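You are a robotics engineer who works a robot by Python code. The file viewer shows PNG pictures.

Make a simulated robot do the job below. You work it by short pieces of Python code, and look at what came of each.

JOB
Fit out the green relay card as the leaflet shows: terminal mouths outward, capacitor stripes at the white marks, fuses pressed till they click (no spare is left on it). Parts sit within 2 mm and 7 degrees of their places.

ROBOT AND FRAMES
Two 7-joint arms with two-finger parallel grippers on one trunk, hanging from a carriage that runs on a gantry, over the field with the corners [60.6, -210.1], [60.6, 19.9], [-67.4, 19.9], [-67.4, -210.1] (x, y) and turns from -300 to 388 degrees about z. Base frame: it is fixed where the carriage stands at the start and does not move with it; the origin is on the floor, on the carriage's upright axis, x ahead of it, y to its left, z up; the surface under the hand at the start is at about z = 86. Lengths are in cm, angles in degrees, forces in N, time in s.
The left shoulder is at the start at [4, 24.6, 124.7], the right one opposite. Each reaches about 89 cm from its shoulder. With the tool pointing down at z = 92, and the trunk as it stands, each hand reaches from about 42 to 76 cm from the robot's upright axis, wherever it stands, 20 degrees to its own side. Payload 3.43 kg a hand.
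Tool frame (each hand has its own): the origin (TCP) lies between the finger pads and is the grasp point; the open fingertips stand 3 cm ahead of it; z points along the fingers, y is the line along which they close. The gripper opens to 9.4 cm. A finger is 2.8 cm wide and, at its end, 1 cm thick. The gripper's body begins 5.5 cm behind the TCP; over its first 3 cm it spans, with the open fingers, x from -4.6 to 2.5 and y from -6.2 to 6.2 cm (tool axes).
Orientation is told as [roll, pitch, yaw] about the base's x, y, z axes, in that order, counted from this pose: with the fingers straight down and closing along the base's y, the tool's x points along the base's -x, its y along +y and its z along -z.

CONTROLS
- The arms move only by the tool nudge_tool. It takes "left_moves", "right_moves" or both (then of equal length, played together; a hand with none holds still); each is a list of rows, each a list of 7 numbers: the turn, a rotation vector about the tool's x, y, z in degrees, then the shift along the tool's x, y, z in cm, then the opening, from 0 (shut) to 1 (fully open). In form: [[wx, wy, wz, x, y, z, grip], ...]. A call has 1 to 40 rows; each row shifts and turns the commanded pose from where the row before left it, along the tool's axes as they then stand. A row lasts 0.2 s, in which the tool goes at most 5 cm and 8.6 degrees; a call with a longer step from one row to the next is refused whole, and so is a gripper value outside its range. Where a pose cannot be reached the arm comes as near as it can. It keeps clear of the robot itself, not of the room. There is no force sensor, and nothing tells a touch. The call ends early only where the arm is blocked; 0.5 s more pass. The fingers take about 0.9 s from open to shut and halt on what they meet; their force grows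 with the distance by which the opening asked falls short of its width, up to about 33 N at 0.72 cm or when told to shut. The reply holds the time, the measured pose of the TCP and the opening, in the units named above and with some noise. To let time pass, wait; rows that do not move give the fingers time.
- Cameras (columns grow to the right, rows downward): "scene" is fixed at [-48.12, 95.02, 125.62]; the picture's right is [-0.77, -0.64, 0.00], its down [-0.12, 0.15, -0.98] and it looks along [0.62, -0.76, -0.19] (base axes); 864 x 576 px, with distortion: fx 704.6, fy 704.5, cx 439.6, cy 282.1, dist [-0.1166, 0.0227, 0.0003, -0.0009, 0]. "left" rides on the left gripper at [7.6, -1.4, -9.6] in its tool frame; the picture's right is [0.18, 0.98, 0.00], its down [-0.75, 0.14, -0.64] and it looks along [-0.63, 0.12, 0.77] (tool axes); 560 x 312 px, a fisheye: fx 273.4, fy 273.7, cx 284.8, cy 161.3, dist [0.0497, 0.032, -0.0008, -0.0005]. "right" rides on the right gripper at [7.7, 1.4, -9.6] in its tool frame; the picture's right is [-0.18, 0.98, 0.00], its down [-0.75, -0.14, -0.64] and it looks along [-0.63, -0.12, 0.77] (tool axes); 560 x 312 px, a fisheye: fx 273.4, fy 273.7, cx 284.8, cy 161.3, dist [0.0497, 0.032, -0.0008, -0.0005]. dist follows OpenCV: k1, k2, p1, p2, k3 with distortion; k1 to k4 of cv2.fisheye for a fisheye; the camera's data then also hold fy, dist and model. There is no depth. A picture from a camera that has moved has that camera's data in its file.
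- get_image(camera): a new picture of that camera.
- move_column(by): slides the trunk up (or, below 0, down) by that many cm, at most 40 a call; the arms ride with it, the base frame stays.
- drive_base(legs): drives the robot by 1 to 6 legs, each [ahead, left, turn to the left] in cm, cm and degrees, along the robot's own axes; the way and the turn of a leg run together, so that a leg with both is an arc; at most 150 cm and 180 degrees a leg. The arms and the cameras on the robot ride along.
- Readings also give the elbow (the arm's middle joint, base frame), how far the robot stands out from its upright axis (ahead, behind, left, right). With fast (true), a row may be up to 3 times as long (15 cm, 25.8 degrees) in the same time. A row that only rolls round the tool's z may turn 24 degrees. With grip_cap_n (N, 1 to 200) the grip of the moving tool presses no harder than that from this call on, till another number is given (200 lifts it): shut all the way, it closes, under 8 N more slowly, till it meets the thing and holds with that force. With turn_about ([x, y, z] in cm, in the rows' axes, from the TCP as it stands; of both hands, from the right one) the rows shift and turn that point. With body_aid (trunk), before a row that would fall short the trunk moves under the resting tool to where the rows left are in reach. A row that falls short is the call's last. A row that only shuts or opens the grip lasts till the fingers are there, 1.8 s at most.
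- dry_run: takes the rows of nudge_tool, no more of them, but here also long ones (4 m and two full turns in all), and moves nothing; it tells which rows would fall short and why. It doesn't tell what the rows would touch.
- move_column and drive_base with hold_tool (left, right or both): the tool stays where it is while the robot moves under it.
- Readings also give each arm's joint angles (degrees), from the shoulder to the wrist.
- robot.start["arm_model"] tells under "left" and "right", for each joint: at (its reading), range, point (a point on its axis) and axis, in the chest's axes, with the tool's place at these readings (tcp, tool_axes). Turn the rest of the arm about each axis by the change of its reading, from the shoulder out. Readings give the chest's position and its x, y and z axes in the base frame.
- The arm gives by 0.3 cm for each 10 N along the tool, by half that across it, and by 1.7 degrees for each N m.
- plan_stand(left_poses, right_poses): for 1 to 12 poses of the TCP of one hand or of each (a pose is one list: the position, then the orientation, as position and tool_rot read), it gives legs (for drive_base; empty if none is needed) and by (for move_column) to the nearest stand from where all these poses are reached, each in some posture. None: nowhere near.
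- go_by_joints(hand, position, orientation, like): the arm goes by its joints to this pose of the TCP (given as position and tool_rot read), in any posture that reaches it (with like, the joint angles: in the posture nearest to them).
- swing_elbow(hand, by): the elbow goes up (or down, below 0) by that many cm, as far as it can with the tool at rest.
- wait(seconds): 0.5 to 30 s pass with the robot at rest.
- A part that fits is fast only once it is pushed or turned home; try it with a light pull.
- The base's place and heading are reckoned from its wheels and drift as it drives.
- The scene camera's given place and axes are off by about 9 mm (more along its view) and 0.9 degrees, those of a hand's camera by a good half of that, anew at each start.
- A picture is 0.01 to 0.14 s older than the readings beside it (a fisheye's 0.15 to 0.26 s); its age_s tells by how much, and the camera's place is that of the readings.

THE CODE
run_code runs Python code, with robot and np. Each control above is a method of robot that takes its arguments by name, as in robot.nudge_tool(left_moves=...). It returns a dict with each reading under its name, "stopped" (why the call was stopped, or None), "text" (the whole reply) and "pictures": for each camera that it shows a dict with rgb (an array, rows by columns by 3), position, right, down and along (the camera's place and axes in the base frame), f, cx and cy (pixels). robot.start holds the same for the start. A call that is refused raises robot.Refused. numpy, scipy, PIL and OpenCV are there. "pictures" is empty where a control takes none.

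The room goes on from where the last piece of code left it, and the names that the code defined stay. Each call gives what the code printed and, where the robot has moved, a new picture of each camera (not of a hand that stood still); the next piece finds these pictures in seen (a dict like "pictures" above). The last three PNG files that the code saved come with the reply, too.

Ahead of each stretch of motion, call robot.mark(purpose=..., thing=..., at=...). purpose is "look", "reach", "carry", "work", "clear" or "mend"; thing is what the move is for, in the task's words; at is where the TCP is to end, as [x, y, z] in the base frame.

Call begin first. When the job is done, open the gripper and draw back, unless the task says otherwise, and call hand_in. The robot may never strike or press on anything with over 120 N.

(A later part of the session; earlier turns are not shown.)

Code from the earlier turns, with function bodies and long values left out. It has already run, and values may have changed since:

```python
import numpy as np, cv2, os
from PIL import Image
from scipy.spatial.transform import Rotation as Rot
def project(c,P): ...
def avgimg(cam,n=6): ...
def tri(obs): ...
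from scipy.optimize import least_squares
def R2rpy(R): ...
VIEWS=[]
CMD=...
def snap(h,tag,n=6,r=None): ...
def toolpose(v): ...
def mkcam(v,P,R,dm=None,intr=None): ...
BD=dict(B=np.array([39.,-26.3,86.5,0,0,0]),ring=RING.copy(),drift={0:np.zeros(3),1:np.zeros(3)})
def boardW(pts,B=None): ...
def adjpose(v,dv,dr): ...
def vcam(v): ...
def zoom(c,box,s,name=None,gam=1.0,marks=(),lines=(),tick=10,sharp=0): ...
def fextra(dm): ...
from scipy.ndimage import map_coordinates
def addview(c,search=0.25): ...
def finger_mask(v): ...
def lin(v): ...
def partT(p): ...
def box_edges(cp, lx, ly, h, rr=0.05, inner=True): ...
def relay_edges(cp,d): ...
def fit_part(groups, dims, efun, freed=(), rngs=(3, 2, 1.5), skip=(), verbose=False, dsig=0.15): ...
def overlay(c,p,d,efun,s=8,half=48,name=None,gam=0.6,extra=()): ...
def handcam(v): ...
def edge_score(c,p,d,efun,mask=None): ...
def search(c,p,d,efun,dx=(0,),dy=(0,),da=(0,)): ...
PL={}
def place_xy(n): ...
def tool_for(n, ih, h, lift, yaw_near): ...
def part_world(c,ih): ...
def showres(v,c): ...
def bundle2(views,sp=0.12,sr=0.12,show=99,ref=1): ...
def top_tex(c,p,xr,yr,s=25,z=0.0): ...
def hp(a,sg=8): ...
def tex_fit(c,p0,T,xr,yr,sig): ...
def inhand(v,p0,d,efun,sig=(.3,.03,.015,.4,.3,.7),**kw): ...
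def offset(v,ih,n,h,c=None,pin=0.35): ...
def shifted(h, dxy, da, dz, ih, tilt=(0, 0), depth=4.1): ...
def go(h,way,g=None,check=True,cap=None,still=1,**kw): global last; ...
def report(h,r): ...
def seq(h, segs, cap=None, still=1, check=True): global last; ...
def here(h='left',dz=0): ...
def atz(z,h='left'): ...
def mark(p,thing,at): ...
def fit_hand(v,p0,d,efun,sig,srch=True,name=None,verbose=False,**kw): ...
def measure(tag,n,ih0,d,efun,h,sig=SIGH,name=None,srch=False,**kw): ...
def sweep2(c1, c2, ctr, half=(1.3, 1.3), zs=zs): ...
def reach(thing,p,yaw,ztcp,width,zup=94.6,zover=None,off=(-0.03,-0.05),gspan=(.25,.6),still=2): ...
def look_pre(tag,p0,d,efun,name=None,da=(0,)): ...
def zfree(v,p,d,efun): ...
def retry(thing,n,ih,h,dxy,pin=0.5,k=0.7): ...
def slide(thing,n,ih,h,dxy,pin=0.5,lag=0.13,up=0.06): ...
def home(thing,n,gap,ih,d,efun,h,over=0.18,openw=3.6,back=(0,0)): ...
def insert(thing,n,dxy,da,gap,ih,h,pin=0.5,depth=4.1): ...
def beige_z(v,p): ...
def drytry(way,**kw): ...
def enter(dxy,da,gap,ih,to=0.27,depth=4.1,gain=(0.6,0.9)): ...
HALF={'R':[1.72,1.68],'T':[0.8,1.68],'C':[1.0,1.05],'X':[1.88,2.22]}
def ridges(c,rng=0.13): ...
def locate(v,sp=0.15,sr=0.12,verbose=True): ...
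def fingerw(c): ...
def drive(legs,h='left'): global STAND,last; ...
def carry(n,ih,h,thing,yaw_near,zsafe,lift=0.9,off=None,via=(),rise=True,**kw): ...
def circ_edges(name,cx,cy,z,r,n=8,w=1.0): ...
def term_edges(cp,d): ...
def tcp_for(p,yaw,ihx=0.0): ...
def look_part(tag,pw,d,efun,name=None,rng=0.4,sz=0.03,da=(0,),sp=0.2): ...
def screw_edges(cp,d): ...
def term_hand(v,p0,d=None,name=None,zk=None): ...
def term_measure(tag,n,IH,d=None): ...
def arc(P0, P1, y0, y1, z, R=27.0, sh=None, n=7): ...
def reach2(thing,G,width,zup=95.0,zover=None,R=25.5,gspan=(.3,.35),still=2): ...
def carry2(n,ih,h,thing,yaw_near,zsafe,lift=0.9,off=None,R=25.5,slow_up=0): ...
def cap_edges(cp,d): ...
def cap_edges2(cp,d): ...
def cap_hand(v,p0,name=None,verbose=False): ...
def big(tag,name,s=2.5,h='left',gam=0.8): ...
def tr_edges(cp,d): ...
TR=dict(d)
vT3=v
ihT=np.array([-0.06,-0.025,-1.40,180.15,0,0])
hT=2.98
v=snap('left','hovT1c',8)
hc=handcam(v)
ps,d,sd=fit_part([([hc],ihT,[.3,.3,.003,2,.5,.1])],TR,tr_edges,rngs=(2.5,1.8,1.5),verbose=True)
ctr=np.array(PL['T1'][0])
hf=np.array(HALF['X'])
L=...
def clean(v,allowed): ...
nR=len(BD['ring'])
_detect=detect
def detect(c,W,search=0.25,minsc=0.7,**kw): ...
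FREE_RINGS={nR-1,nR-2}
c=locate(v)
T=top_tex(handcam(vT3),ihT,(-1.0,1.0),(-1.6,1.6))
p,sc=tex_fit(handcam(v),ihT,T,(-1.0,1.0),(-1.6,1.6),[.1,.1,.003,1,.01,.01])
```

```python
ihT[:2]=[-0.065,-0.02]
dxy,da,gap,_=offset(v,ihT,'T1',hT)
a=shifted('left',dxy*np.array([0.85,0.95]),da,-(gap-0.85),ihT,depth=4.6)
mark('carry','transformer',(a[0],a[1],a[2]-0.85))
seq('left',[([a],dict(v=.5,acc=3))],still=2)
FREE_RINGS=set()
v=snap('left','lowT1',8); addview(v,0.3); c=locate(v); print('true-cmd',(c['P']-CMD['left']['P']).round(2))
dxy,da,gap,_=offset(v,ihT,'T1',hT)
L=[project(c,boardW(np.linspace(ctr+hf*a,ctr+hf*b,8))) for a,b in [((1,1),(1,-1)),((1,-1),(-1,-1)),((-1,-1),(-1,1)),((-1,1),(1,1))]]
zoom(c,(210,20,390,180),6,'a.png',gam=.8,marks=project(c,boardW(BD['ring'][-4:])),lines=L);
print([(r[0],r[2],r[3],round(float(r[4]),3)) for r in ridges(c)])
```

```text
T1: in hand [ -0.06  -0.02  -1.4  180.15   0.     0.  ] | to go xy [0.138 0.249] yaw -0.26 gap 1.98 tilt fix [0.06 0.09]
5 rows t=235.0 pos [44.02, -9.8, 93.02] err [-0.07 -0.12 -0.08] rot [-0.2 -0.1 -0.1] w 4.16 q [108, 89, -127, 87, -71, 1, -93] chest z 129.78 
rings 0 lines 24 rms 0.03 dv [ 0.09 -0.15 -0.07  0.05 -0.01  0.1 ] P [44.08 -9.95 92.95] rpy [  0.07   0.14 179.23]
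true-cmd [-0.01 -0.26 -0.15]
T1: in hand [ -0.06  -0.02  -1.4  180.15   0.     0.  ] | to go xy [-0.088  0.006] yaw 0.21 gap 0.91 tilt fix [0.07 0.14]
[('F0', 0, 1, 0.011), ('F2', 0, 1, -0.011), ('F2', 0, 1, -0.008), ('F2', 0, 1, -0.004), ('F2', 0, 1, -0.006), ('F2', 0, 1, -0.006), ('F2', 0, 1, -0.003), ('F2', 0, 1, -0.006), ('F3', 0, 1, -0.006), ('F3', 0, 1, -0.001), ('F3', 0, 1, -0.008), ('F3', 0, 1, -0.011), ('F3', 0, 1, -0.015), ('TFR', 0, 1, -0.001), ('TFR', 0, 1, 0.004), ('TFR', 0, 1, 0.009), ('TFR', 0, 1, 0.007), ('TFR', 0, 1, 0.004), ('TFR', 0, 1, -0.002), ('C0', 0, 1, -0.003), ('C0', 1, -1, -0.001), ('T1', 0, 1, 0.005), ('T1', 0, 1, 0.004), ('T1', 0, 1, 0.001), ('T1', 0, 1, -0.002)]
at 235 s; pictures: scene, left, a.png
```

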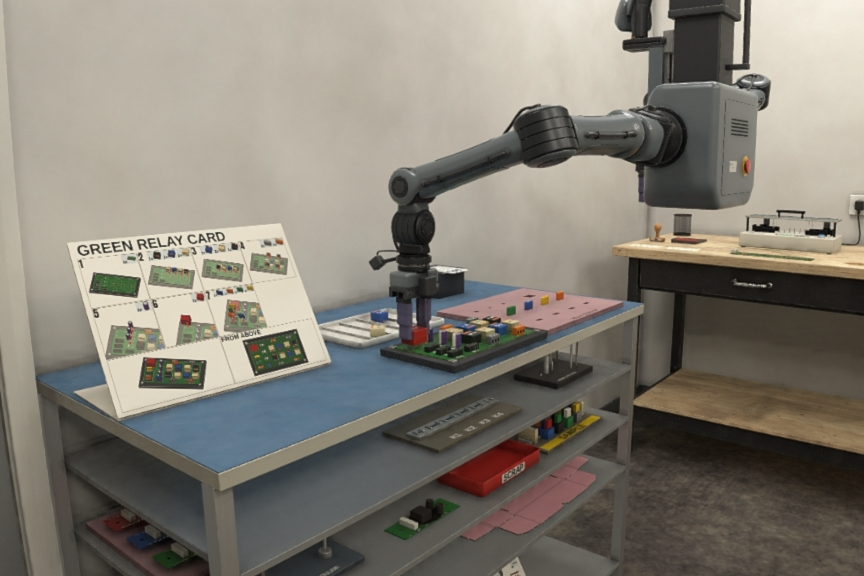

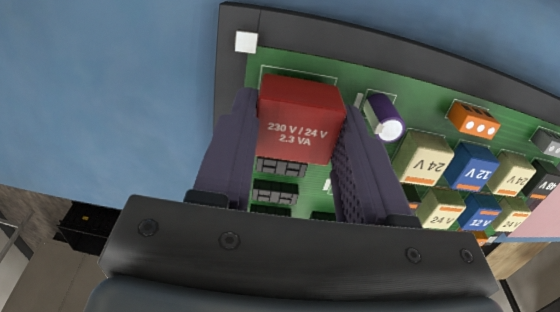

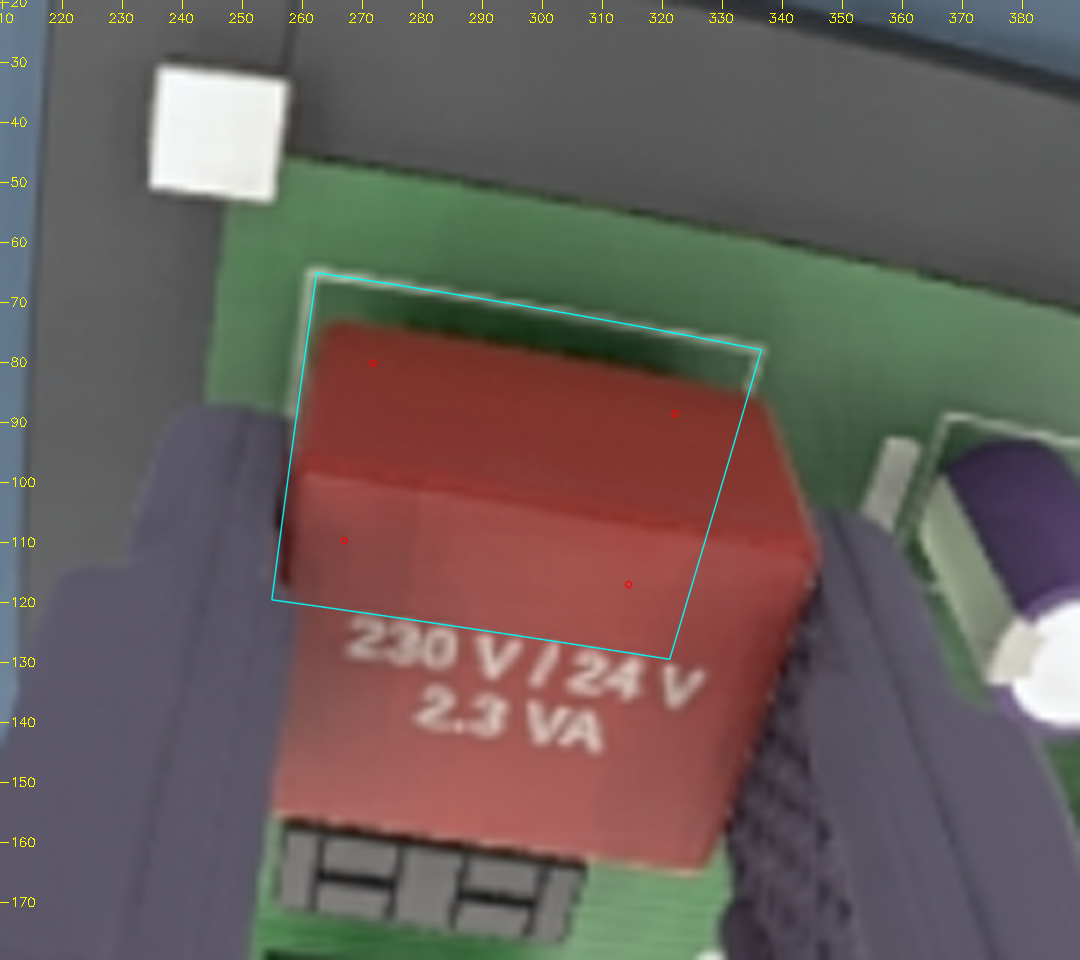

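```python
V={(u.get('h'),u.get('tag')):u for u in VIEWS}
def gray(v,kind='g'):
    k='gray_'+kind
    if k not in v:
        f=v['rgb'].astype(np.float64); g=f.mean(2) if kind=='g' else f.min(2)
        v[k]=cv2.GaussianBlur(g,(0,0),0.6)
    return v[k]
def patch(xr,yr,z=0.0,s=20):
    X,Y=np.meshgrid(np.arange(xr[0],xr[1]+1e-6,1/s),np.arange(yr[0],yr[1]+1e-6,1/s),indexing='ij')
    P=boardW(np.c_[X.ravel(),Y.ravel()])+[0,0,z]; return P
def samp(v,c,P,kind='g'):
    uv=project(c,P); a=map_coordinates(gray(v,kind),[uv[:,1],uv[:,0]],order=3,mode='nearest'); a=a-a.mean(); return a/(a.std()+1e-6)
def relocate(v,refs,sp=0.15,sr=0.12,verbose=True,use_ridges=True,wp=0.35):
    # refs: list of (points, template, kind)
    v['tp']=toolpose(v); dr=BD['drift'].get(v['st'],np.zeros(3)); x=v.get('dv',np.zeros(6))
    Rr=ridges(vcam(v)) if use_ridges else []
    if Rr: Pw=boardW(np.array([r_[5] for r_ in Rr])+[0,-0.007]); U=np.array([r_[6] for r_ in Rr]); N=np.array([r_[7] for r_ in Rr])
    def f(x):
        c=mkcam(v,*adjpose(v,x,dr))
        return np.concatenate([(samp(v,c,P,k)-T)/wp*np.sqrt(60/len(T)) for P,T,k in refs]+[((project(c,Pw)-U)*N).sum(1)/0.45 if Rr else [],x[:3]/sp,x[3:]/sr])
    s=least_squares(f,x,loss='soft_l1',f_scale=2.0,diff_step=None,x_scale=0.05); v['dv']=s.x; c=vcam(v)
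    sd=np.sqrt(np.diag(np.linalg.inv(s.jac.T@s.jac)))
    if verbose: print('ncc',[round(float(np.mean(samp(v,c,P,k)*T)),2) for P,T,k in refs],'lines',len(Rr),'dv',s.x.round(2),'sd',sd[:3].round(3),'P',c['P'].round(2),'rpy',R2rpy(c['R']).round(2))
    return c
vr=V[('left','hovT1c')]; cr=vcam(vr)
PT=[patch((6.2,6.85),(18.4,19.25)),patch((6.2,6.85),(14.05,14.9)),patch((5.6,6.7),(11.95,13.0))]
refsT=[(P,samp(vr,cr,P,'m'),'m') for P in PT[:2]]
c=relocate(v,refsT); dxy,da,gap,_=offset(v,ihT,'T1',hT)
L=[project(c,boardW(np.linspace(ctr+hf*a,ctr+hf*b,8))) for a,b in [((1,1),(1,-1)),((1,-1),(-1,-1)),((-1,-1),(-1,1)),((-1,1),(1,1))]]
zoom(c,(240,40,390,120),8,'a.png',gam=.8,marks=project(c,boardW(BD['ring'][-4:])),lines=L);
```

```text
ncc [0.97, 0.94] lines 25 dv [ 0.06 -0.19 -0.14  0.04  0.    0.09] sd [0.014 0.01  0.025] P [44.06 -9.99 92.88] rpy [  0.08   0.13 179.23]
T1: in hand [ -0.06  -0.02  -1.4  180.15   0.     0.  ] | to go xy [-0.06   0.047] yaw 0.22 gap 0.84 tilt fix [0.08 0.13]
at 235 s; pictures: a.png
```

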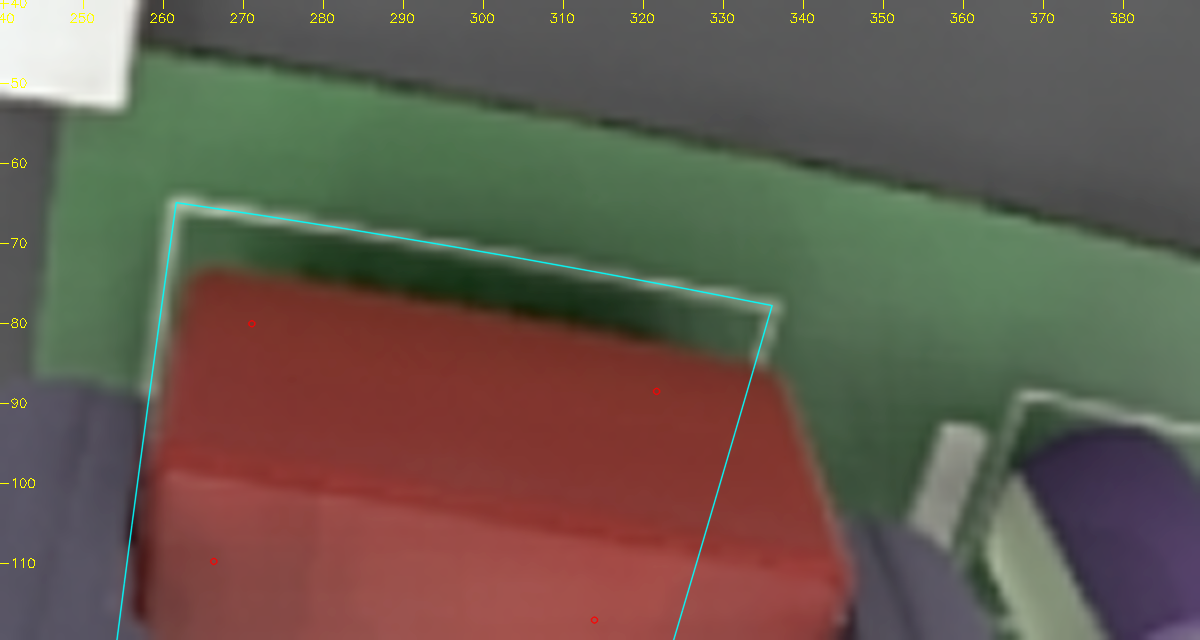

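```python
mark('work','transformer',here(dz=-gap))
enter(dxy,da,gap,ihT,to=0.28,depth=4.6,gain=(0.7,0.9))
v=snap('left','inT1',8); addview(v,0.3); v['dv']=V[('left','lowT1')]['dv'].copy()
c=relocate(v,refsT); print('true-cmd',(c['P']-CMD['left']['P']).round(2))
p,sc=tex_fit(handcam(v),ihT,T,(-1.0,1.0),(-1.6,1.6),[.1,.1,.05,1,.5,.01]); print(p.round(3),sc)
dxy,da,gap,_=offset(v,ihT,'T1',hT)
L=[project(c,boardW(np.linspace(ctr+hf*a,ctr+hf*b,8))) for a,b in [((1,1),(1,-1)),((1,-1),(-1,-1)),((-1,-1),(-1,1)),((-1,1),(1,1))]]
zoom(c,(240,40,390,120),8,'a.png',gam=.8,marks=project(c,boardW(BD['ring'][-4:])),lines=L);
```

```text
5 rows t=236.1 pos [44.01, -9.83, 92.71] err [-0.04 -0.19  0.17] rot [-0.2  0.  -0.3] w 4.16 q [107, 89, -127, 86, -70, 2, -93] chest z 129.79 
ncc [0.93, 0.91] lines 23 dv [ 0.04 -0.05 -0.19  0.06  0.02  0.15] sd [0.014 0.009 0.025] P [44.11 -9.87 92.55] rpy [  0.11   0.03 179.26]
true-cmd [ 0.06 -0.22  0.01]
[ -0.064  -0.019  -1.411 180.138  -0.015  -0.001] 0.9905338103070689
T1: in hand [ -0.06  -0.02  -1.4  180.15   0.     0.  ] | to go xy [-0.103 -0.071] yaw 0.19 gap 0.50 tilt fix [0.11 0.03]
at 236 s; pictures: scene, left, a.png
```

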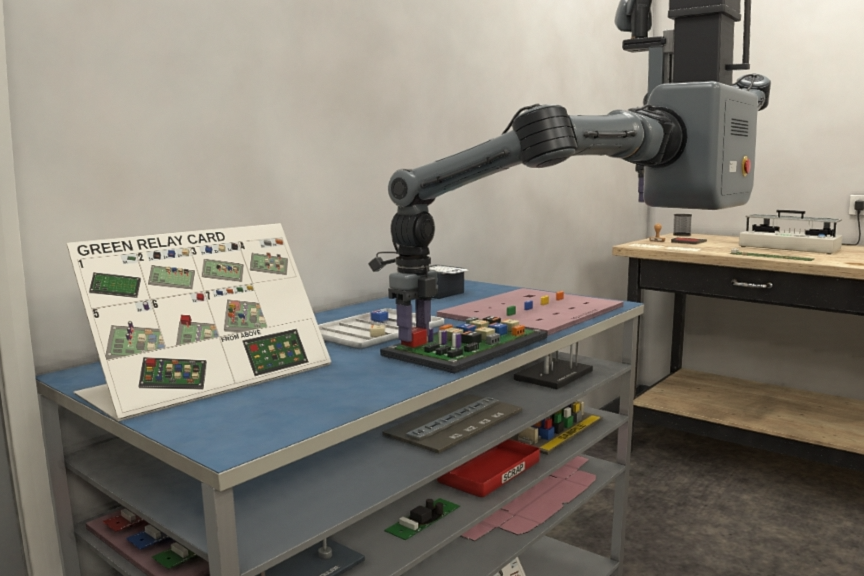

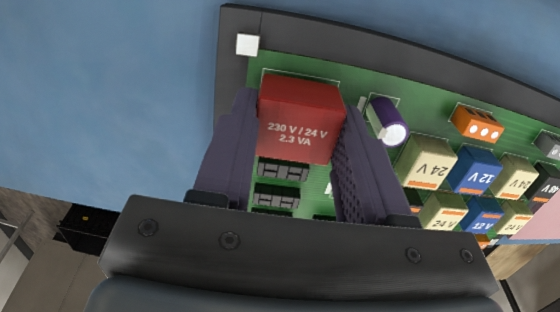

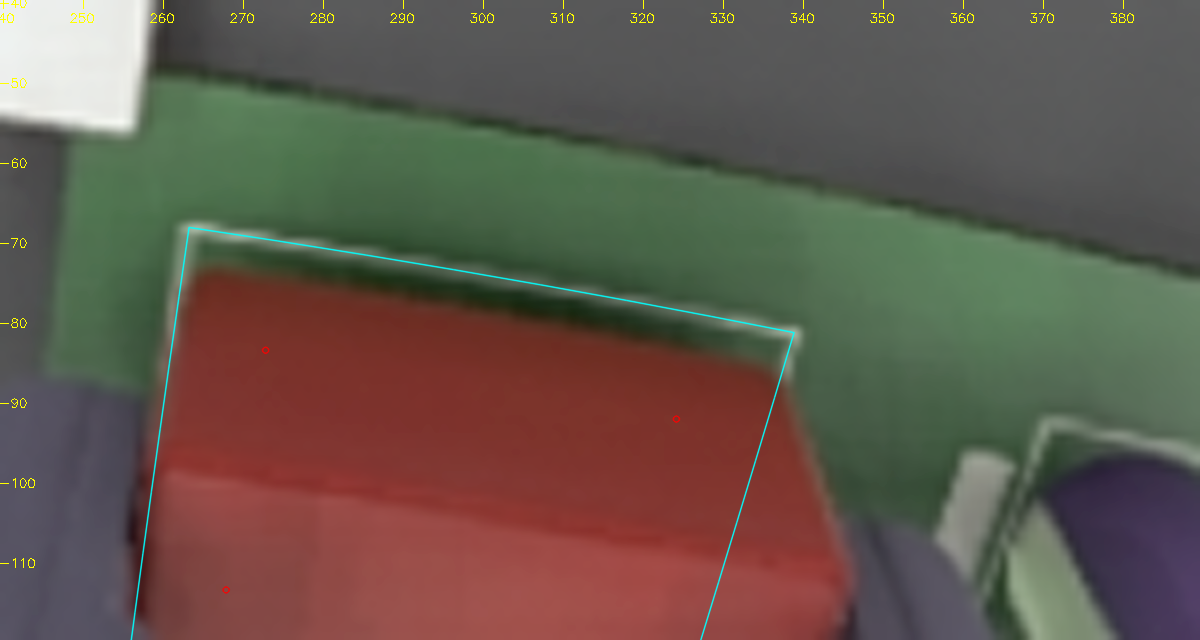

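```python
def lookT(tag,prev):
    v=snap('left',tag,8); addview(v,0.3); v['dv']=prev['dv'].copy()
    c=relocate(v,refsT); print('true-cmd',(c['P']-CMD['left']['P']).round(2))
    p,sc=tex_fit(handcam(v),ihT,T,(-1.0,1.0),(-1.6,1.6),[.1,.1,.05,1,.5,.01]); print(p.round(3),sc)
    o=offset(v,ihT,'T1',hT)
    L=[project(c,boardW(np.linspace(ctr+hf*a,ctr+hf*b,8))) for a,b in [((1,1),(1,-1)),((1,-1),(-1,-1)),((-1,-1),(-1,1)),((-1,1),(1,1))]]
    zoom(c,(240,40,390,120),8,'a.png',gam=.8,marks=project(c,boardW(BD['ring'][-4:])),lines=L)
    return (v,)+o
s=CMD['left']; u=dxy/np.linalg.norm(dxy); m=dxy+u*0.11
mark('mend','transformer',here(dz=-.25))
a=(s['P'][0]+m[0],s['P'][1]+m[1],s['P'][2]+0.02,s['yaw']+0.15)
seq('left',[([a],dict(v=.08,acc=3))],still=2)
v,dxy,da,gap,_=lookT('slT1',v)
```

```text
5 rows t=237.2 pos [43.91, -9.93, 92.51] err [ 0.06 -0.15 -0.05] rot [ 0.   0.  -0.2] w 4.16 q [107, 89, -127, 87, -70, 1, -92] chest z 129.78 
ncc [0.96, 0.93] lines 25 dv [ 0.06 -0.13 -0.1   0.07  0.    0.19] sd [0.013 0.009 0.025] P [43.98 -9.97 92.44] rpy [ -0.09   0.   179.64]
true-cmd [ 0.13 -0.19 -0.12]
[ -0.062  -0.02   -1.414 180.132  -0.068  -0.001] 0.9900999059457178
T1: in hand [ -0.06  -0.02  -1.4  180.15   0.     0.  ] | to go xy [0.021 0.016] yaw -0.19 gap 0.39 tilt fix [-0.09  0.  ]
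at 237 s; pictures: scene, a.png
```

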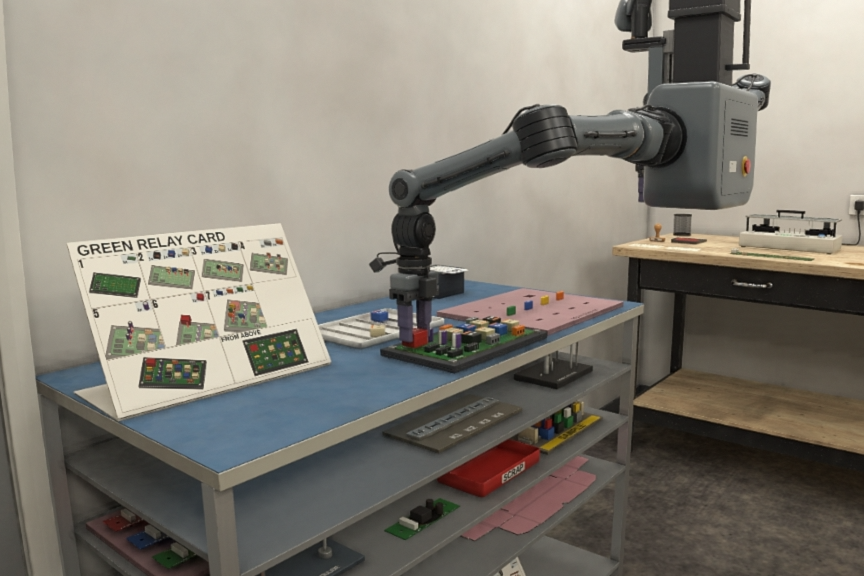

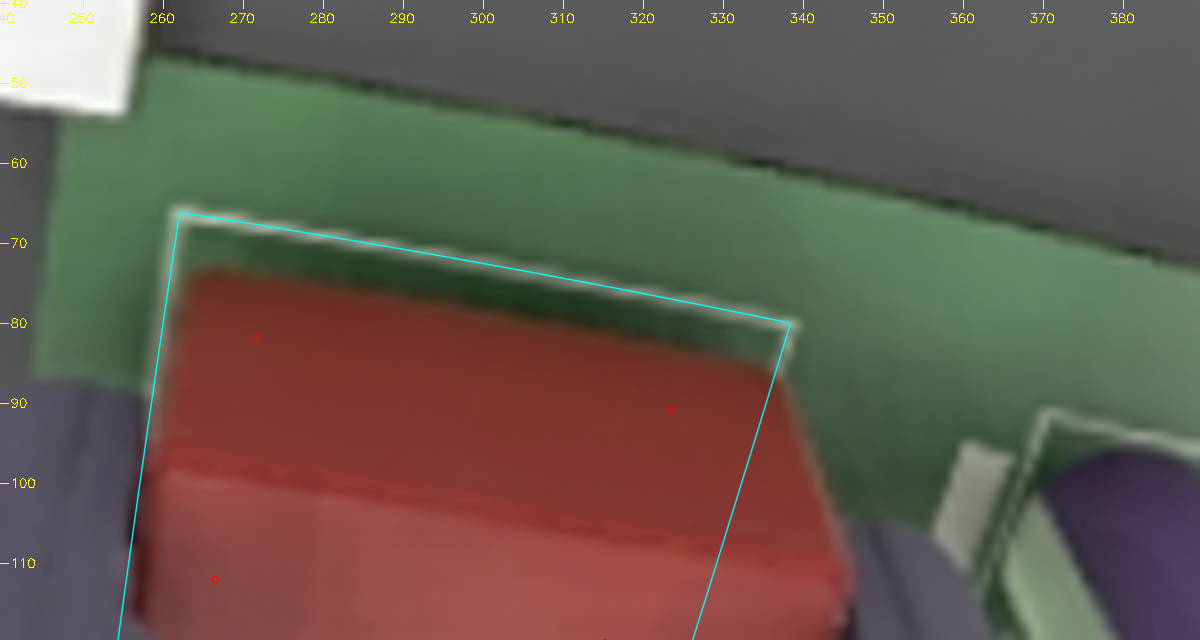

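```python
mark('work','transformer',here(dz=-gap)); t=list(here(dz=-gap-0.22)); t[0]+=-u[0]*0.08; t[1]+=-u[1]*0.08
seq('left',[([t],dict(v=.3,acc=3))],still=2)
v,dxy,da,gap,_=lookT('homeT1',v)
```

```text
5 rows t=238.3 pos [43.84, -9.85, 92.04] err [-0.08 -0.12  0.09] rot [ 0.   0.1 -0.2] w 4.16 q [107, 89, -127, 87, -69, 2, -92] chest z 129.8 
ncc [0.93, 0.86] lines 17 dv [ 0.1  -0.15 -0.09  0.04  0.02  0.15] sd [0.013 0.008 0.025] P [43.99 -9.96 92.03] rpy [ -0.07  -0.11 179.61]
true-cmd [ 0.07 -0.23  0.09]
[ -0.062  -0.019  -1.414 180.14   -0.045  -0.001] 0.9895195508011708
T1: in hand [ -0.06  -0.02  -1.4  180.15   0.     0.  ] | to go xy [0.023 0.01 ] yaw -0.16 gap -0.01 tilt fix [-0.07 -0.11]
at 238 s; pictures: scene, left, a.png
```

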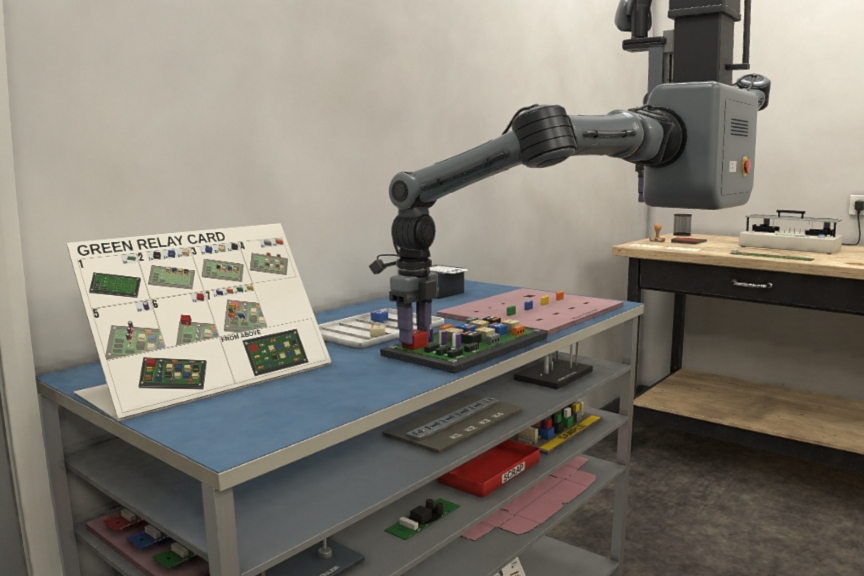

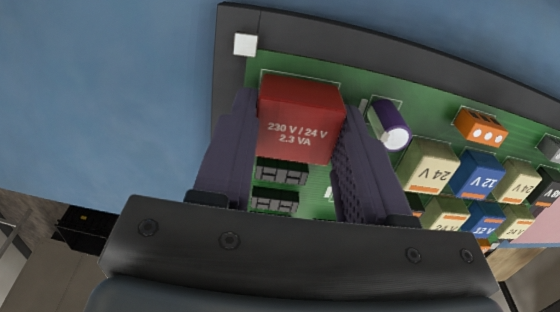

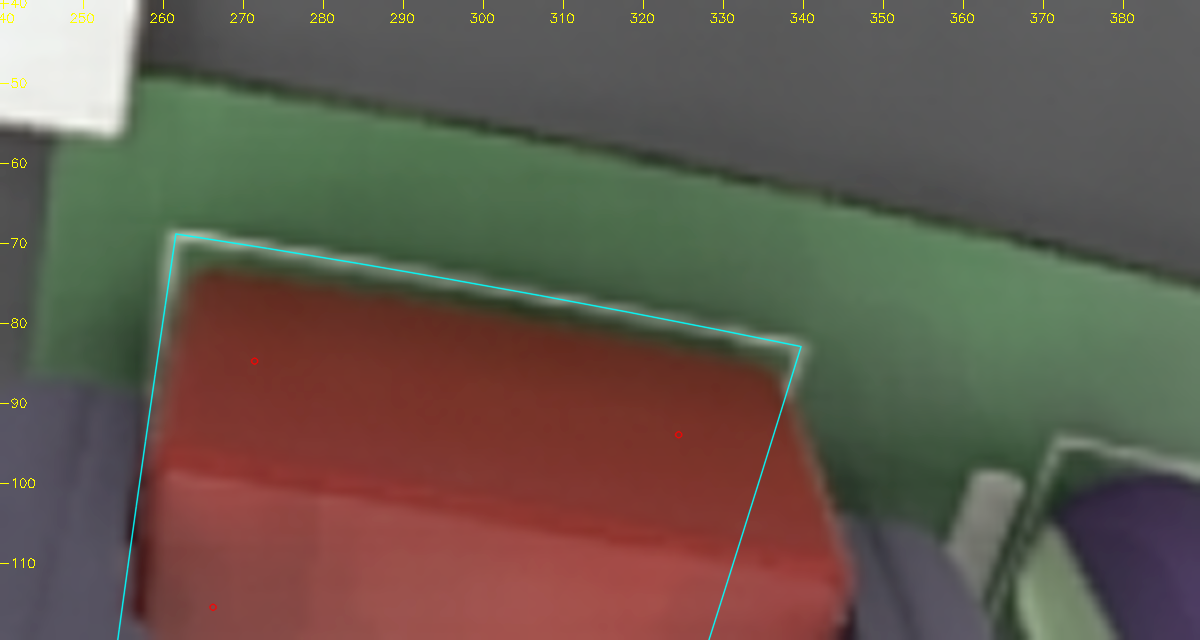

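```python
cs,_=avgimg('scene',10)
zoom(cs,(200,280,335,385),9,'a.png',gam=1.1,tick=0,sharp=1);
V={(u.get('h'),u.get('tag')):u for u in VIEWS}
def tv(tag,z,xr,yr,s=70,gam=0.6):
    c=vcam(V[('left',tag)])
    xs=np.arange(xr[1],xr[0],-1/s); ys=np.arange(yr[1],yr[0],-1/s); X,Y=np.meshgrid(xs,ys,indexing='ij')
    P=boardW(np.c_[X.ravel(),Y.ravel()])+[0,0,z]; uv=project(c,P).reshape(*X.shape,2).astype(np.float32)
    im=cv2.remap(np.clip(c['rgb'],0,255).astype(np.float32),uv[...,0],uv[...,1],cv2.INTER_CUBIC); im=np.ascontiguousarray((255*(np.clip(im,0,255)/255)**gam).astype(np.uint8))
    for x in range(int(np.ceil(xr[0])),int(np.floor(xr[1]))+1):
        r=int(round((xr[1]-x)*s)); cv2.line(im,(0,r),(10,r),(255,255,0),1); cv2.putText(im,str(x),(12,r+4),0,0.4,(255,255,0),1)
    for y in range(int(np.ceil(yr[0])),int(np.floor(yr[1]))+1):
        r=int(round((yr[1]-y)*s)); cv2.line(im,(r,0),(r,10),(255,255,0),1); cv2.putText(im,str(y),(r-8,22),0,0.4,(255,255,0),1)
    cv2.putText(im,tag,(40,im.shape[0]-8),0,0.5,(255,255,0),1)
    return im
Image.fromarray(np.hstack([tv(t,1.3,(-7.5,2),(9,19.5),s=60) for t in ('hovC2','hovTNL')])).save('b.png')
Image.fromarray(np.hstack([tv(t,1.3,(-7.5,2),(9,19.5),s=60) for t in ('hovC1','hovN0')])).save('c.png')
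```

```text
at 238 s; pictures: a.png, b.png, c.png
```

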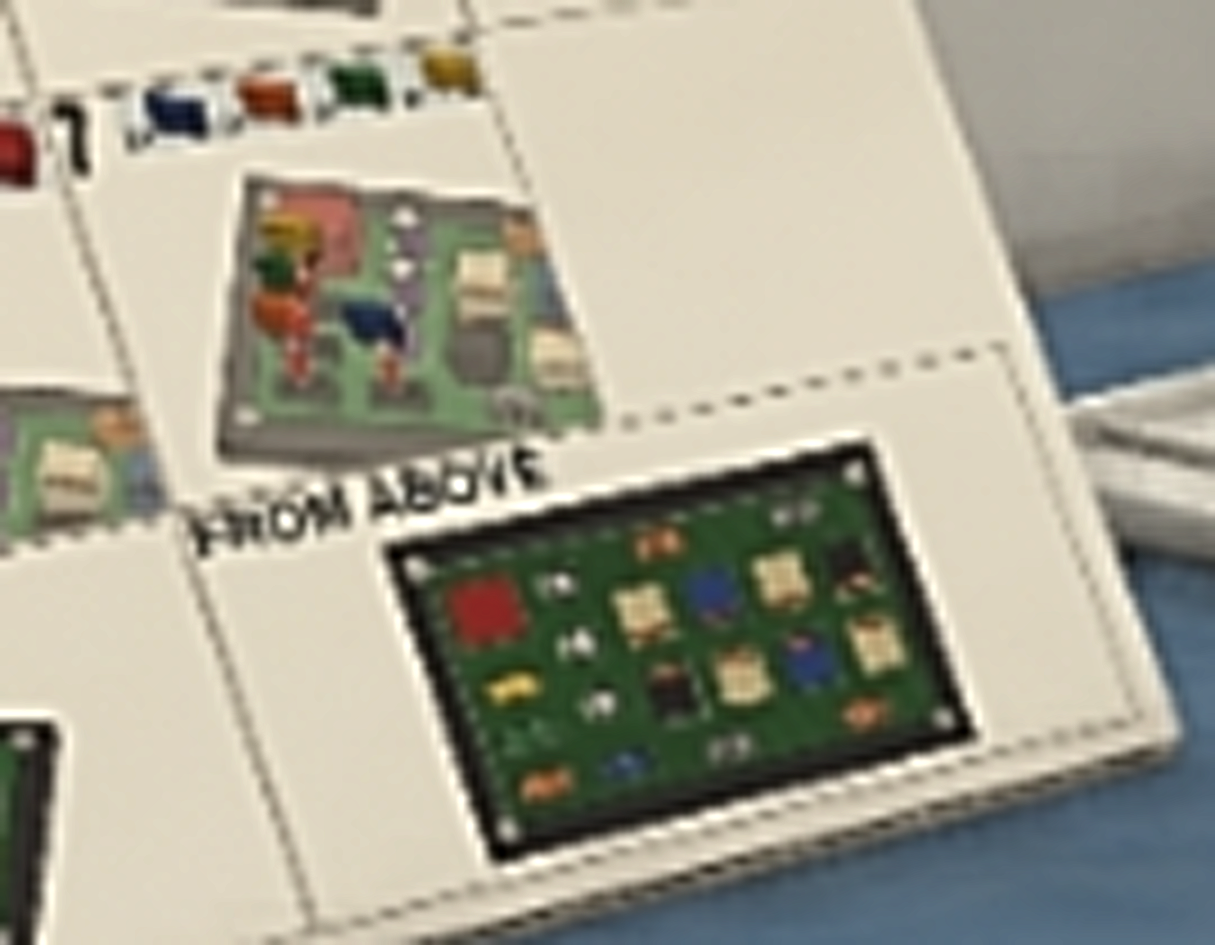

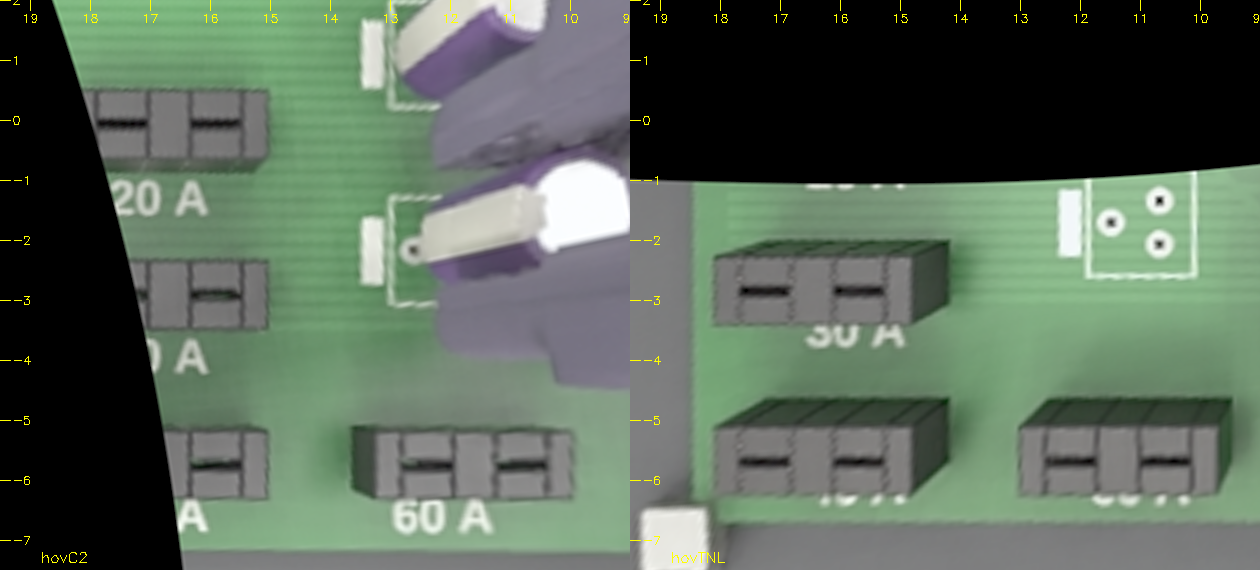

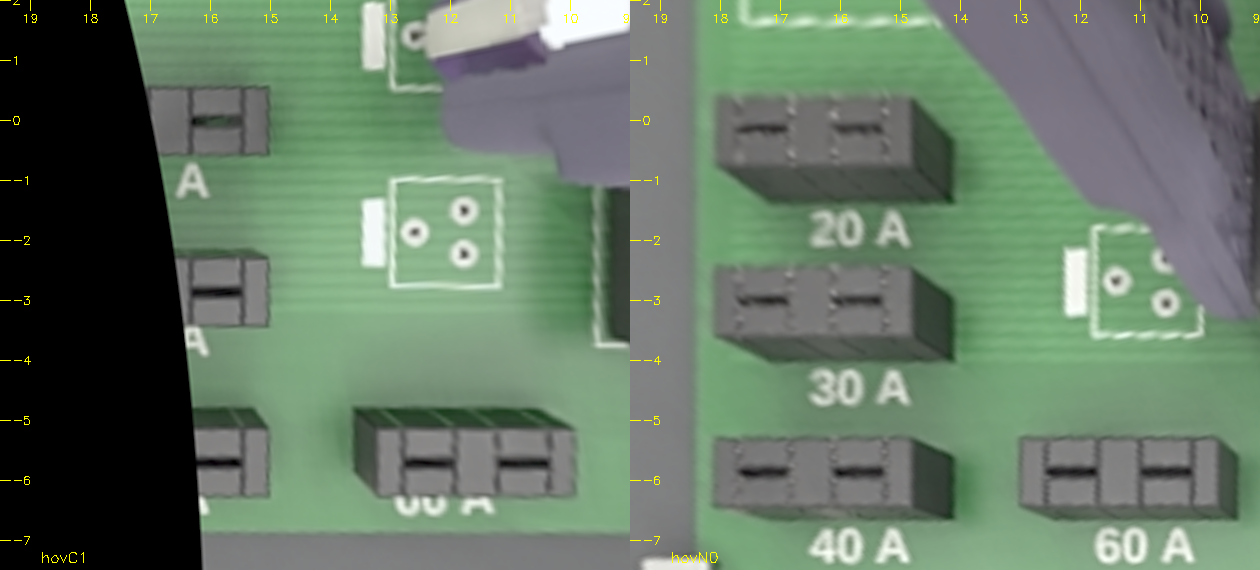

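```python
HC={'H20':(-0.05,16.6),'H30':(-2.9,16.6),'H40':(-5.75,16.6),'H60':(-5.75,11.5)}
def visible(v,c,P,fm):
    uv=project(c,P)
    if uv[:,0].min()<3 or uv[:,0].max()>556 or uv[:,1].min()<3 or uv[:,1].max()>225: return False
    if ((P-c['position'])@c['along']).min()<=0: return False
    return not fm[uv[:,1].astype(int),uv[:,0].astype(int)].any()
cand=[(k,u) for k,u in V.items() if k[0]=='left' and 'dv' in u]
CAMS={k:vcam(u) for k,u in cand}; FM={k:finger_mask(CAMS[k]) for k in CAMS}
VIS={}
for n,(x,y) in HC.items():
    P=patch((x-.6,x+.6),(y-1.6,y+1.6),1.4,s=5)
    VIS[n]=[(k[1],round(float(np.linalg.norm(P.mean(0)-CAMS[k]['position'])),1),len(u['det'])) for k,u in cand if visible(u,CAMS[k],P,FM[k])]
    print(n,VIS[n])
```

```text
H20 [('start', 40.3, 66), ('up', 45.0, 65), ('stand1', 50.4, 39), ('mid1', 42.9, 56), ('hovN0', 19.4, 16), ('inN0', 19.3, 19), ('slN0', 19.2, 18), ('homeN0', 19.0, 17), ('highTNR', 30.3, 24), ('hovTNR', 29.6, 14), ('hovTFL', 21.1, 14), ('inTFL', 20.8, 13), ('homeTFL', 20.7, 13), ('hovT1c', 18.7, 2), ('lowT1', 18.0, 0), ('inT1', 17.8, 0), ('slT1', 17.6, 0), ('homeT1', 17.4, 0)]
H30 [('start', 39.3, 66), ('up', 44.1, 65), ('stand1', 50.3, 39), ('mid1', 43.5, 56), ('hovN0', 18.2, 16), ('inN0', 18.0, 19), ('slN0', 18.0, 18), ('homeN0', 17.8, 17), ('hovTFR', 28.4, 17), ('inTFR', 28.2, 17), ('slTFR', 28.1, 17), ('homeTFR', 27.9, 16), ('highTNR', 29.2, 24), ('hovTNR', 28.5, 14), ('inTNR', 28.1, 10), ('homeTNR', 28.0, 10), ('hovTNL', 16.6, 6), ('inTNL', 16.2, 3), ('homeTNL', 16.0, 3), ('hovT1c', 20.6, 2), ('lowT1', 20.0, 0)]
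H40 [('start', 38.5, 66), ('up', 43.4, 65), ('mid1', 44.3, 56), ('hovN0', 17.4, 16), ('inN0', 17.2, 19), ('slN0', 17.1, 18), ('homeN0', 16.9, 17), ('hovTFR', 30.1, 17), ('inTFR', 29.9, 17), ('slTFR', 29.8, 17), ('homeTFR', 29.7, 16), ('highTNR', 28.3, 24), ('hovTNL', 17.6, 6), ('inTNL', 17.2, 3), ('homeTNL', 17.0, 3)]
H60 [('start', 39.2, 66), ('up', 44.0, 65), ('mid1', 40.8, 56), ('hovN0', 14.7, 16), ('inN0', 14.4, 19), ('slN0', 14.2, 18), ('homeN0', 14.0, 17), ('hovTFR', 27.1, 17), ('inTFR', 26.9, 17), ('slTFR', 26.7, 17), ('homeTFR', 26.6, 16), ('highTNR', 24.3, 24), ('hovTNR', 23.4, 14), ('inTNR', 23.0, 10), ('homeTNR', 22.9, 10), ('hovTNL', 15.2, 6), ('inTNL', 14.8, 3), ('homeTNL', 14.6, 3), ('hovC0', 17.5, 8), ('inC0', 17.0, 8), ('homeC0', 16.8, 8), ('hovC1', 16.0, 5), ('inC1', 15.5, 5), ('homeC1', 15.3, 5), ('hovC2', 15.3, 4), ('inC2', 14.7, 4), ('homeC2', 14.5, 4)]
at 238 s; pictures: none, as the robot has not moved
```

```python
from scipy.special import erf
def slotfit(v,c,xy,z,s=25,it=2):
    x0,y0=xy
    for i in range(it):
        X,Y=np.meshgrid(np.arange(-.36,.361,1/s),np.arange(-1.4,1.401,1/s),indexing='ij')
        P=boardW(np.c_[X.ravel()+x0,Y.ravel()+y0])+[0,0,z]; uv=project(c,P)
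        g=map_coordinates(v['rgb'].astype(float).mean(2),[uv[:,1],uv[:,0]],order=3).reshape(X.shape); g=g/np.median(g)
        def bx(t,w,sg): return 0.5*(erf((t+w/2)/sg/1.414)-erf((t-w/2)/sg/1.414))
        def f(q):
            dx,dy,a,p,Ls,sg,A1,A2,b,gx=q; Xr=X-dx-a*Y; Yr=Y-dy
            m=b+gx*X-bx(Xr,0.14,sg)*(A1*bx(Yr-p/2,Ls,sg)+A2*bx(Yr+p/2,Ls,sg))
            return np.r_[(m-g).ravel(),(p-1.6)*3,(Ls-.85)*3,(sg-.05)*3]
        prof=g[:,np.abs(np.abs(Y[0])-.8)<.3].mean(1); dx0=X[np.argmin(prof),0]
        r=least_squares(f,[dx0,0,0,1.6,.85,.05,1,1,1,0],loss='soft_l1',f_scale=.1); q=r.x; x0+=q[0]; y0+=q[1]
    return np.array([x0,y0]),q,np.sqrt(np.mean(r.fun**2))
HP={}
for n in HC:
    obs=[]
    for tag,dist,nr in VIS[n]:
        if dist>22 or 'T1' in tag: continue
        u=V[('left',tag)]; c=CAMS[('left',tag)]
        xy,q,rms=slotfit(u,c,HC[n],1.42)
        obs.append((c,project(c,boardW(xy)[0]+[0,0,1.42])))
        print(n,tag,xy.round(3),'ang %.2f p %.3f L %.2f sg %.3f A %.2f %.2f rms %.3f'%(np.degrees(q[2]),*q[3:8],rms))
    X,res=tri(obs); Rb=Rot.from_rotvec(np.radians(BD['B'][3:])).as_matrix(); HP[n]=Rb.T@(X-BD['B'][:3]); print(n,HP[n].round(3),np.abs(res).max())
```

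```text
H20 hovN0 [-0.224 16.397] ang -0.15 p 1.591 L 0.82 sg 0.046 A 0.81 0.75 rms 0.093
H20 inN0 [-0.225 16.379] ang -0.02 p 1.555 L 0.81 sg 0.044 A 0.75 0.78 rms 0.126
H20 slN0 [-0.232 16.355] ang -0.07 p 1.563 L 0.78 sg 0.047 A 0.74 0.82 rms 0.092
H20 homeN0 [-0.233 16.404] ang 0.21 p 1.575 L 0.84 sg 0.035 A 0.55 0.69 rms 0.126
H20 hovTFL [ 0.294 16.415] ang -0.01 p 1.564 L 0.93 sg 0.064 A 1.08 1.03 rms 0.110
H20 inTFL [ 0.316 16.409] ang 0.05 p 1.574 L 0.92 sg 0.070 A 1.12 1.11 rms 0.105
H20 homeTFL [ 0.319 16.408] ang -0.26 p 1.557 L 0.90 sg 0.066 A 1.08 1.11 rms 0.111
H20 [-0.002 16.651  1.119] 0.4
H30 hovN0 [-3.065 16.391] ang 0.03 p 1.565 L 0.84 sg 0.051 A 0.95 0.91 rms 0.072
H30 inN0 [-3.065 16.381] ang 0.14 p 1.582 L 0.83 sg 0.053 A 0.85 0.99 rms 0.090
H30 slN0 [-3.071 16.377] ang -0.13 p 1.575 L 0.84 sg 0.050 A 0.88 0.95 rms 0.072
H30 homeN0 [-3.077 16.376] ang -0.10 p 1.556 L 0.83 sg 0.045 A 0.96 0.89 rms 0.070
H30 hovTNL [-2.809 16.386] ang -0.09 p 1.558 L 0.87 sg 0.056 A 1.27 1.21 rms 0.084
H30 inTNL [-2.784 16.373] ang 0.07 p 1.544 L 0.86 sg 0.054 A 1.27 1.23 rms 0.080
H30 homeTNL [-2.78  16.364] ang 0.16 p 1.544 L 0.87 sg 0.055 A 1.26 1.23 rms 0.080
H30 [-2.903 16.656  1.098] 0.4
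H40 hovN0 [-5.898 16.389] ang -0.05 p 1.578 L 0.85 sg 0.058 A 1.19 1.18 rms 0.074
H40 inN0 [-5.901 16.376] ang 0.12 p 1.576 L 0.87 sg 0.059 A 1.13 0.98 rms 0.082
H40 slN0 [-5.903 16.373] ang 0.05 p 1.565 L 0.86 sg 0.058 A 1.11 1.13 rms 0.070
H40 homeN0 [-5.909 16.36 ] ang 0.07 p 1.566 L 0.84 sg 0.056 A 1.16 1.07 rms 0.067
H40 hovTNL [-5.631 16.387] ang -0.05 p 1.559 L 0.87 sg 0.051 A 1.15 1.14 rms 0.082
H40 inTNL [-5.603 16.395] ang 0.12 p 1.553 L 0.87 sg 0.048 A 1.08 1.10 rms 0.074
H40 homeTNL [-5.596 16.377] ang 0.11 p 1.541 L 0.87 sg 0.048 A 1.12 1.13 rms 0.081
H40 [-5.804 16.67   1.083] 0.3
H60 hovN0 [-5.898 11.297] ang 0.02 p 1.558 L 0.91 sg 0.063 A 1.30 1.28 rms 0.128
H60 inN0 [-5.901 11.294] ang -0.00 p 1.561 L 0.91 sg 0.063 A 1.27 1.33 rms 0.125
H60 slN0 [-5.906 11.289] ang 0.03 p 1.559 L 0.92 sg 0.063 A 1.19 1.26 rms 0.124
H60 homeN0 [-5.91  11.282] ang -0.01 p 1.559 L 0.90 sg 0.060 A 1.27 1.26 rms 0.123
H60 hovTNL [-5.623 11.323] ang -0.15 p 1.552 L 0.90 sg 0.055 A 1.17 1.20 rms 0.117
H60 inTNL [-5.612 11.338] ang 0.06 p 1.563 L 0.89 sg 0.054 A 1.19 1.20 rms 0.124
H60 homeTNL [-5.607 11.34 ] ang 0.11 p 1.552 L 0.89 sg 0.053 A 1.19 1.20 rms 0.123
H60 hovC0 [-5.59  11.627] ang 0.13 p 1.564 L 0.89 sg 0.054 A 1.18 1.14 rms 0.111
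H60 inC0 [-5.579 11.63 ] ang 0.05 p 1.565 L 0.90 sg 0.051 A 1.14 1.11 rms 0.110
H60 homeC0 [-5.574 11.635] ang 0.12 p 1.565 L 0.90 sg 0.050 A 1.12 1.09 rms 0.106
H60 hovC1 [-5.668 11.633] ang 0.05 p 1.565 L 0.91 sg 0.062 A 1.32 1.34 rms 0.127
H60 inC1 [-5.661 11.632] ang 0.08 p 1.558 L 0.90 sg 0.060 A 1.32 1.33 rms 0.128
H60 homeC1 [-5.657 11.637] ang -0.01 p 1.560 L 0.91 sg 0.062 A 1.31 1.28 rms 0.126
H60 hovC2 [-5.744 11.654] ang -0.29 p 1.559 L 0.91 sg 0.069 A 1.34 1.36 rms 0.140
H60 inC2 [-5.734 11.669] ang -0.37 p 1.554 L 0.91 sg 0.068 A 1.34 1.36 rms 0.143
H60 homeC2 [-5.738 11.658] ang 0.15 p 1.563 L 0.91 sg 0.069 A 1.37 1.46 rms 0.145
H60 [-5.798 11.459  1.086] 0.4
at 238 s; pictures: none, as the robot has not moved
```

```python
PL.update({'H20':((0.0,16.65),0.),'H30':((-2.9,16.65),0.),'H40':((-5.8,16.65),0.),'H60':((-5.8,11.455),0.)})
FU0={'G':(46,-48),'B':(46,-56),'Y':(46,-64),'O':(46,-72)}
allv=[(k,u) for k,u in V.items() if k[0]=='left' and 'st' in u]
CAMS={k:vcam(u) for k,u in allv}; FM={k:finger_mask(CAMS[k]) for k in CAMS}
VISF={}
for n,(x,y) in FU0.items():
    P=np.array([[x+a,y+b,z] for a in(-.6,.6) for b in (-1.6,0,1.6) for z in (87.2,89.4)])
    VISF[n]=[(k[1],round(float(np.linalg.norm(P.mean(0)-CAMS[k]['position'])),1),u['st']) for k,u in allv if visible(u,CAMS[k],P,FM[k]) and np.linalg.norm(P.mean(0)-CAMS[k]['position'])<27]
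    print(n,VISF[n])
big('hovCP0','a.png'); big('preCP1','b.png'); big('hovO1','c.png')
```

```text
G [('hovTFR', 23.9, 3), ('inTFR', 23.6, 3), ('slTFR', 23.4, 3), ('homeTFR', 23.2, 3), ('hovCP0', 18.8, 4), ('preCP0', 17.2, 4), ('gripCP0', 17.2, 4)]
B [('preCP1', 18.4, 4), ('gripCP1', 18.3, 4), ('preCP2', 15.4, 4), ('gripCP2', 15.6, 4)]
Y []
O []
at 238 s; pictures: a.png, b.png, c.png
```

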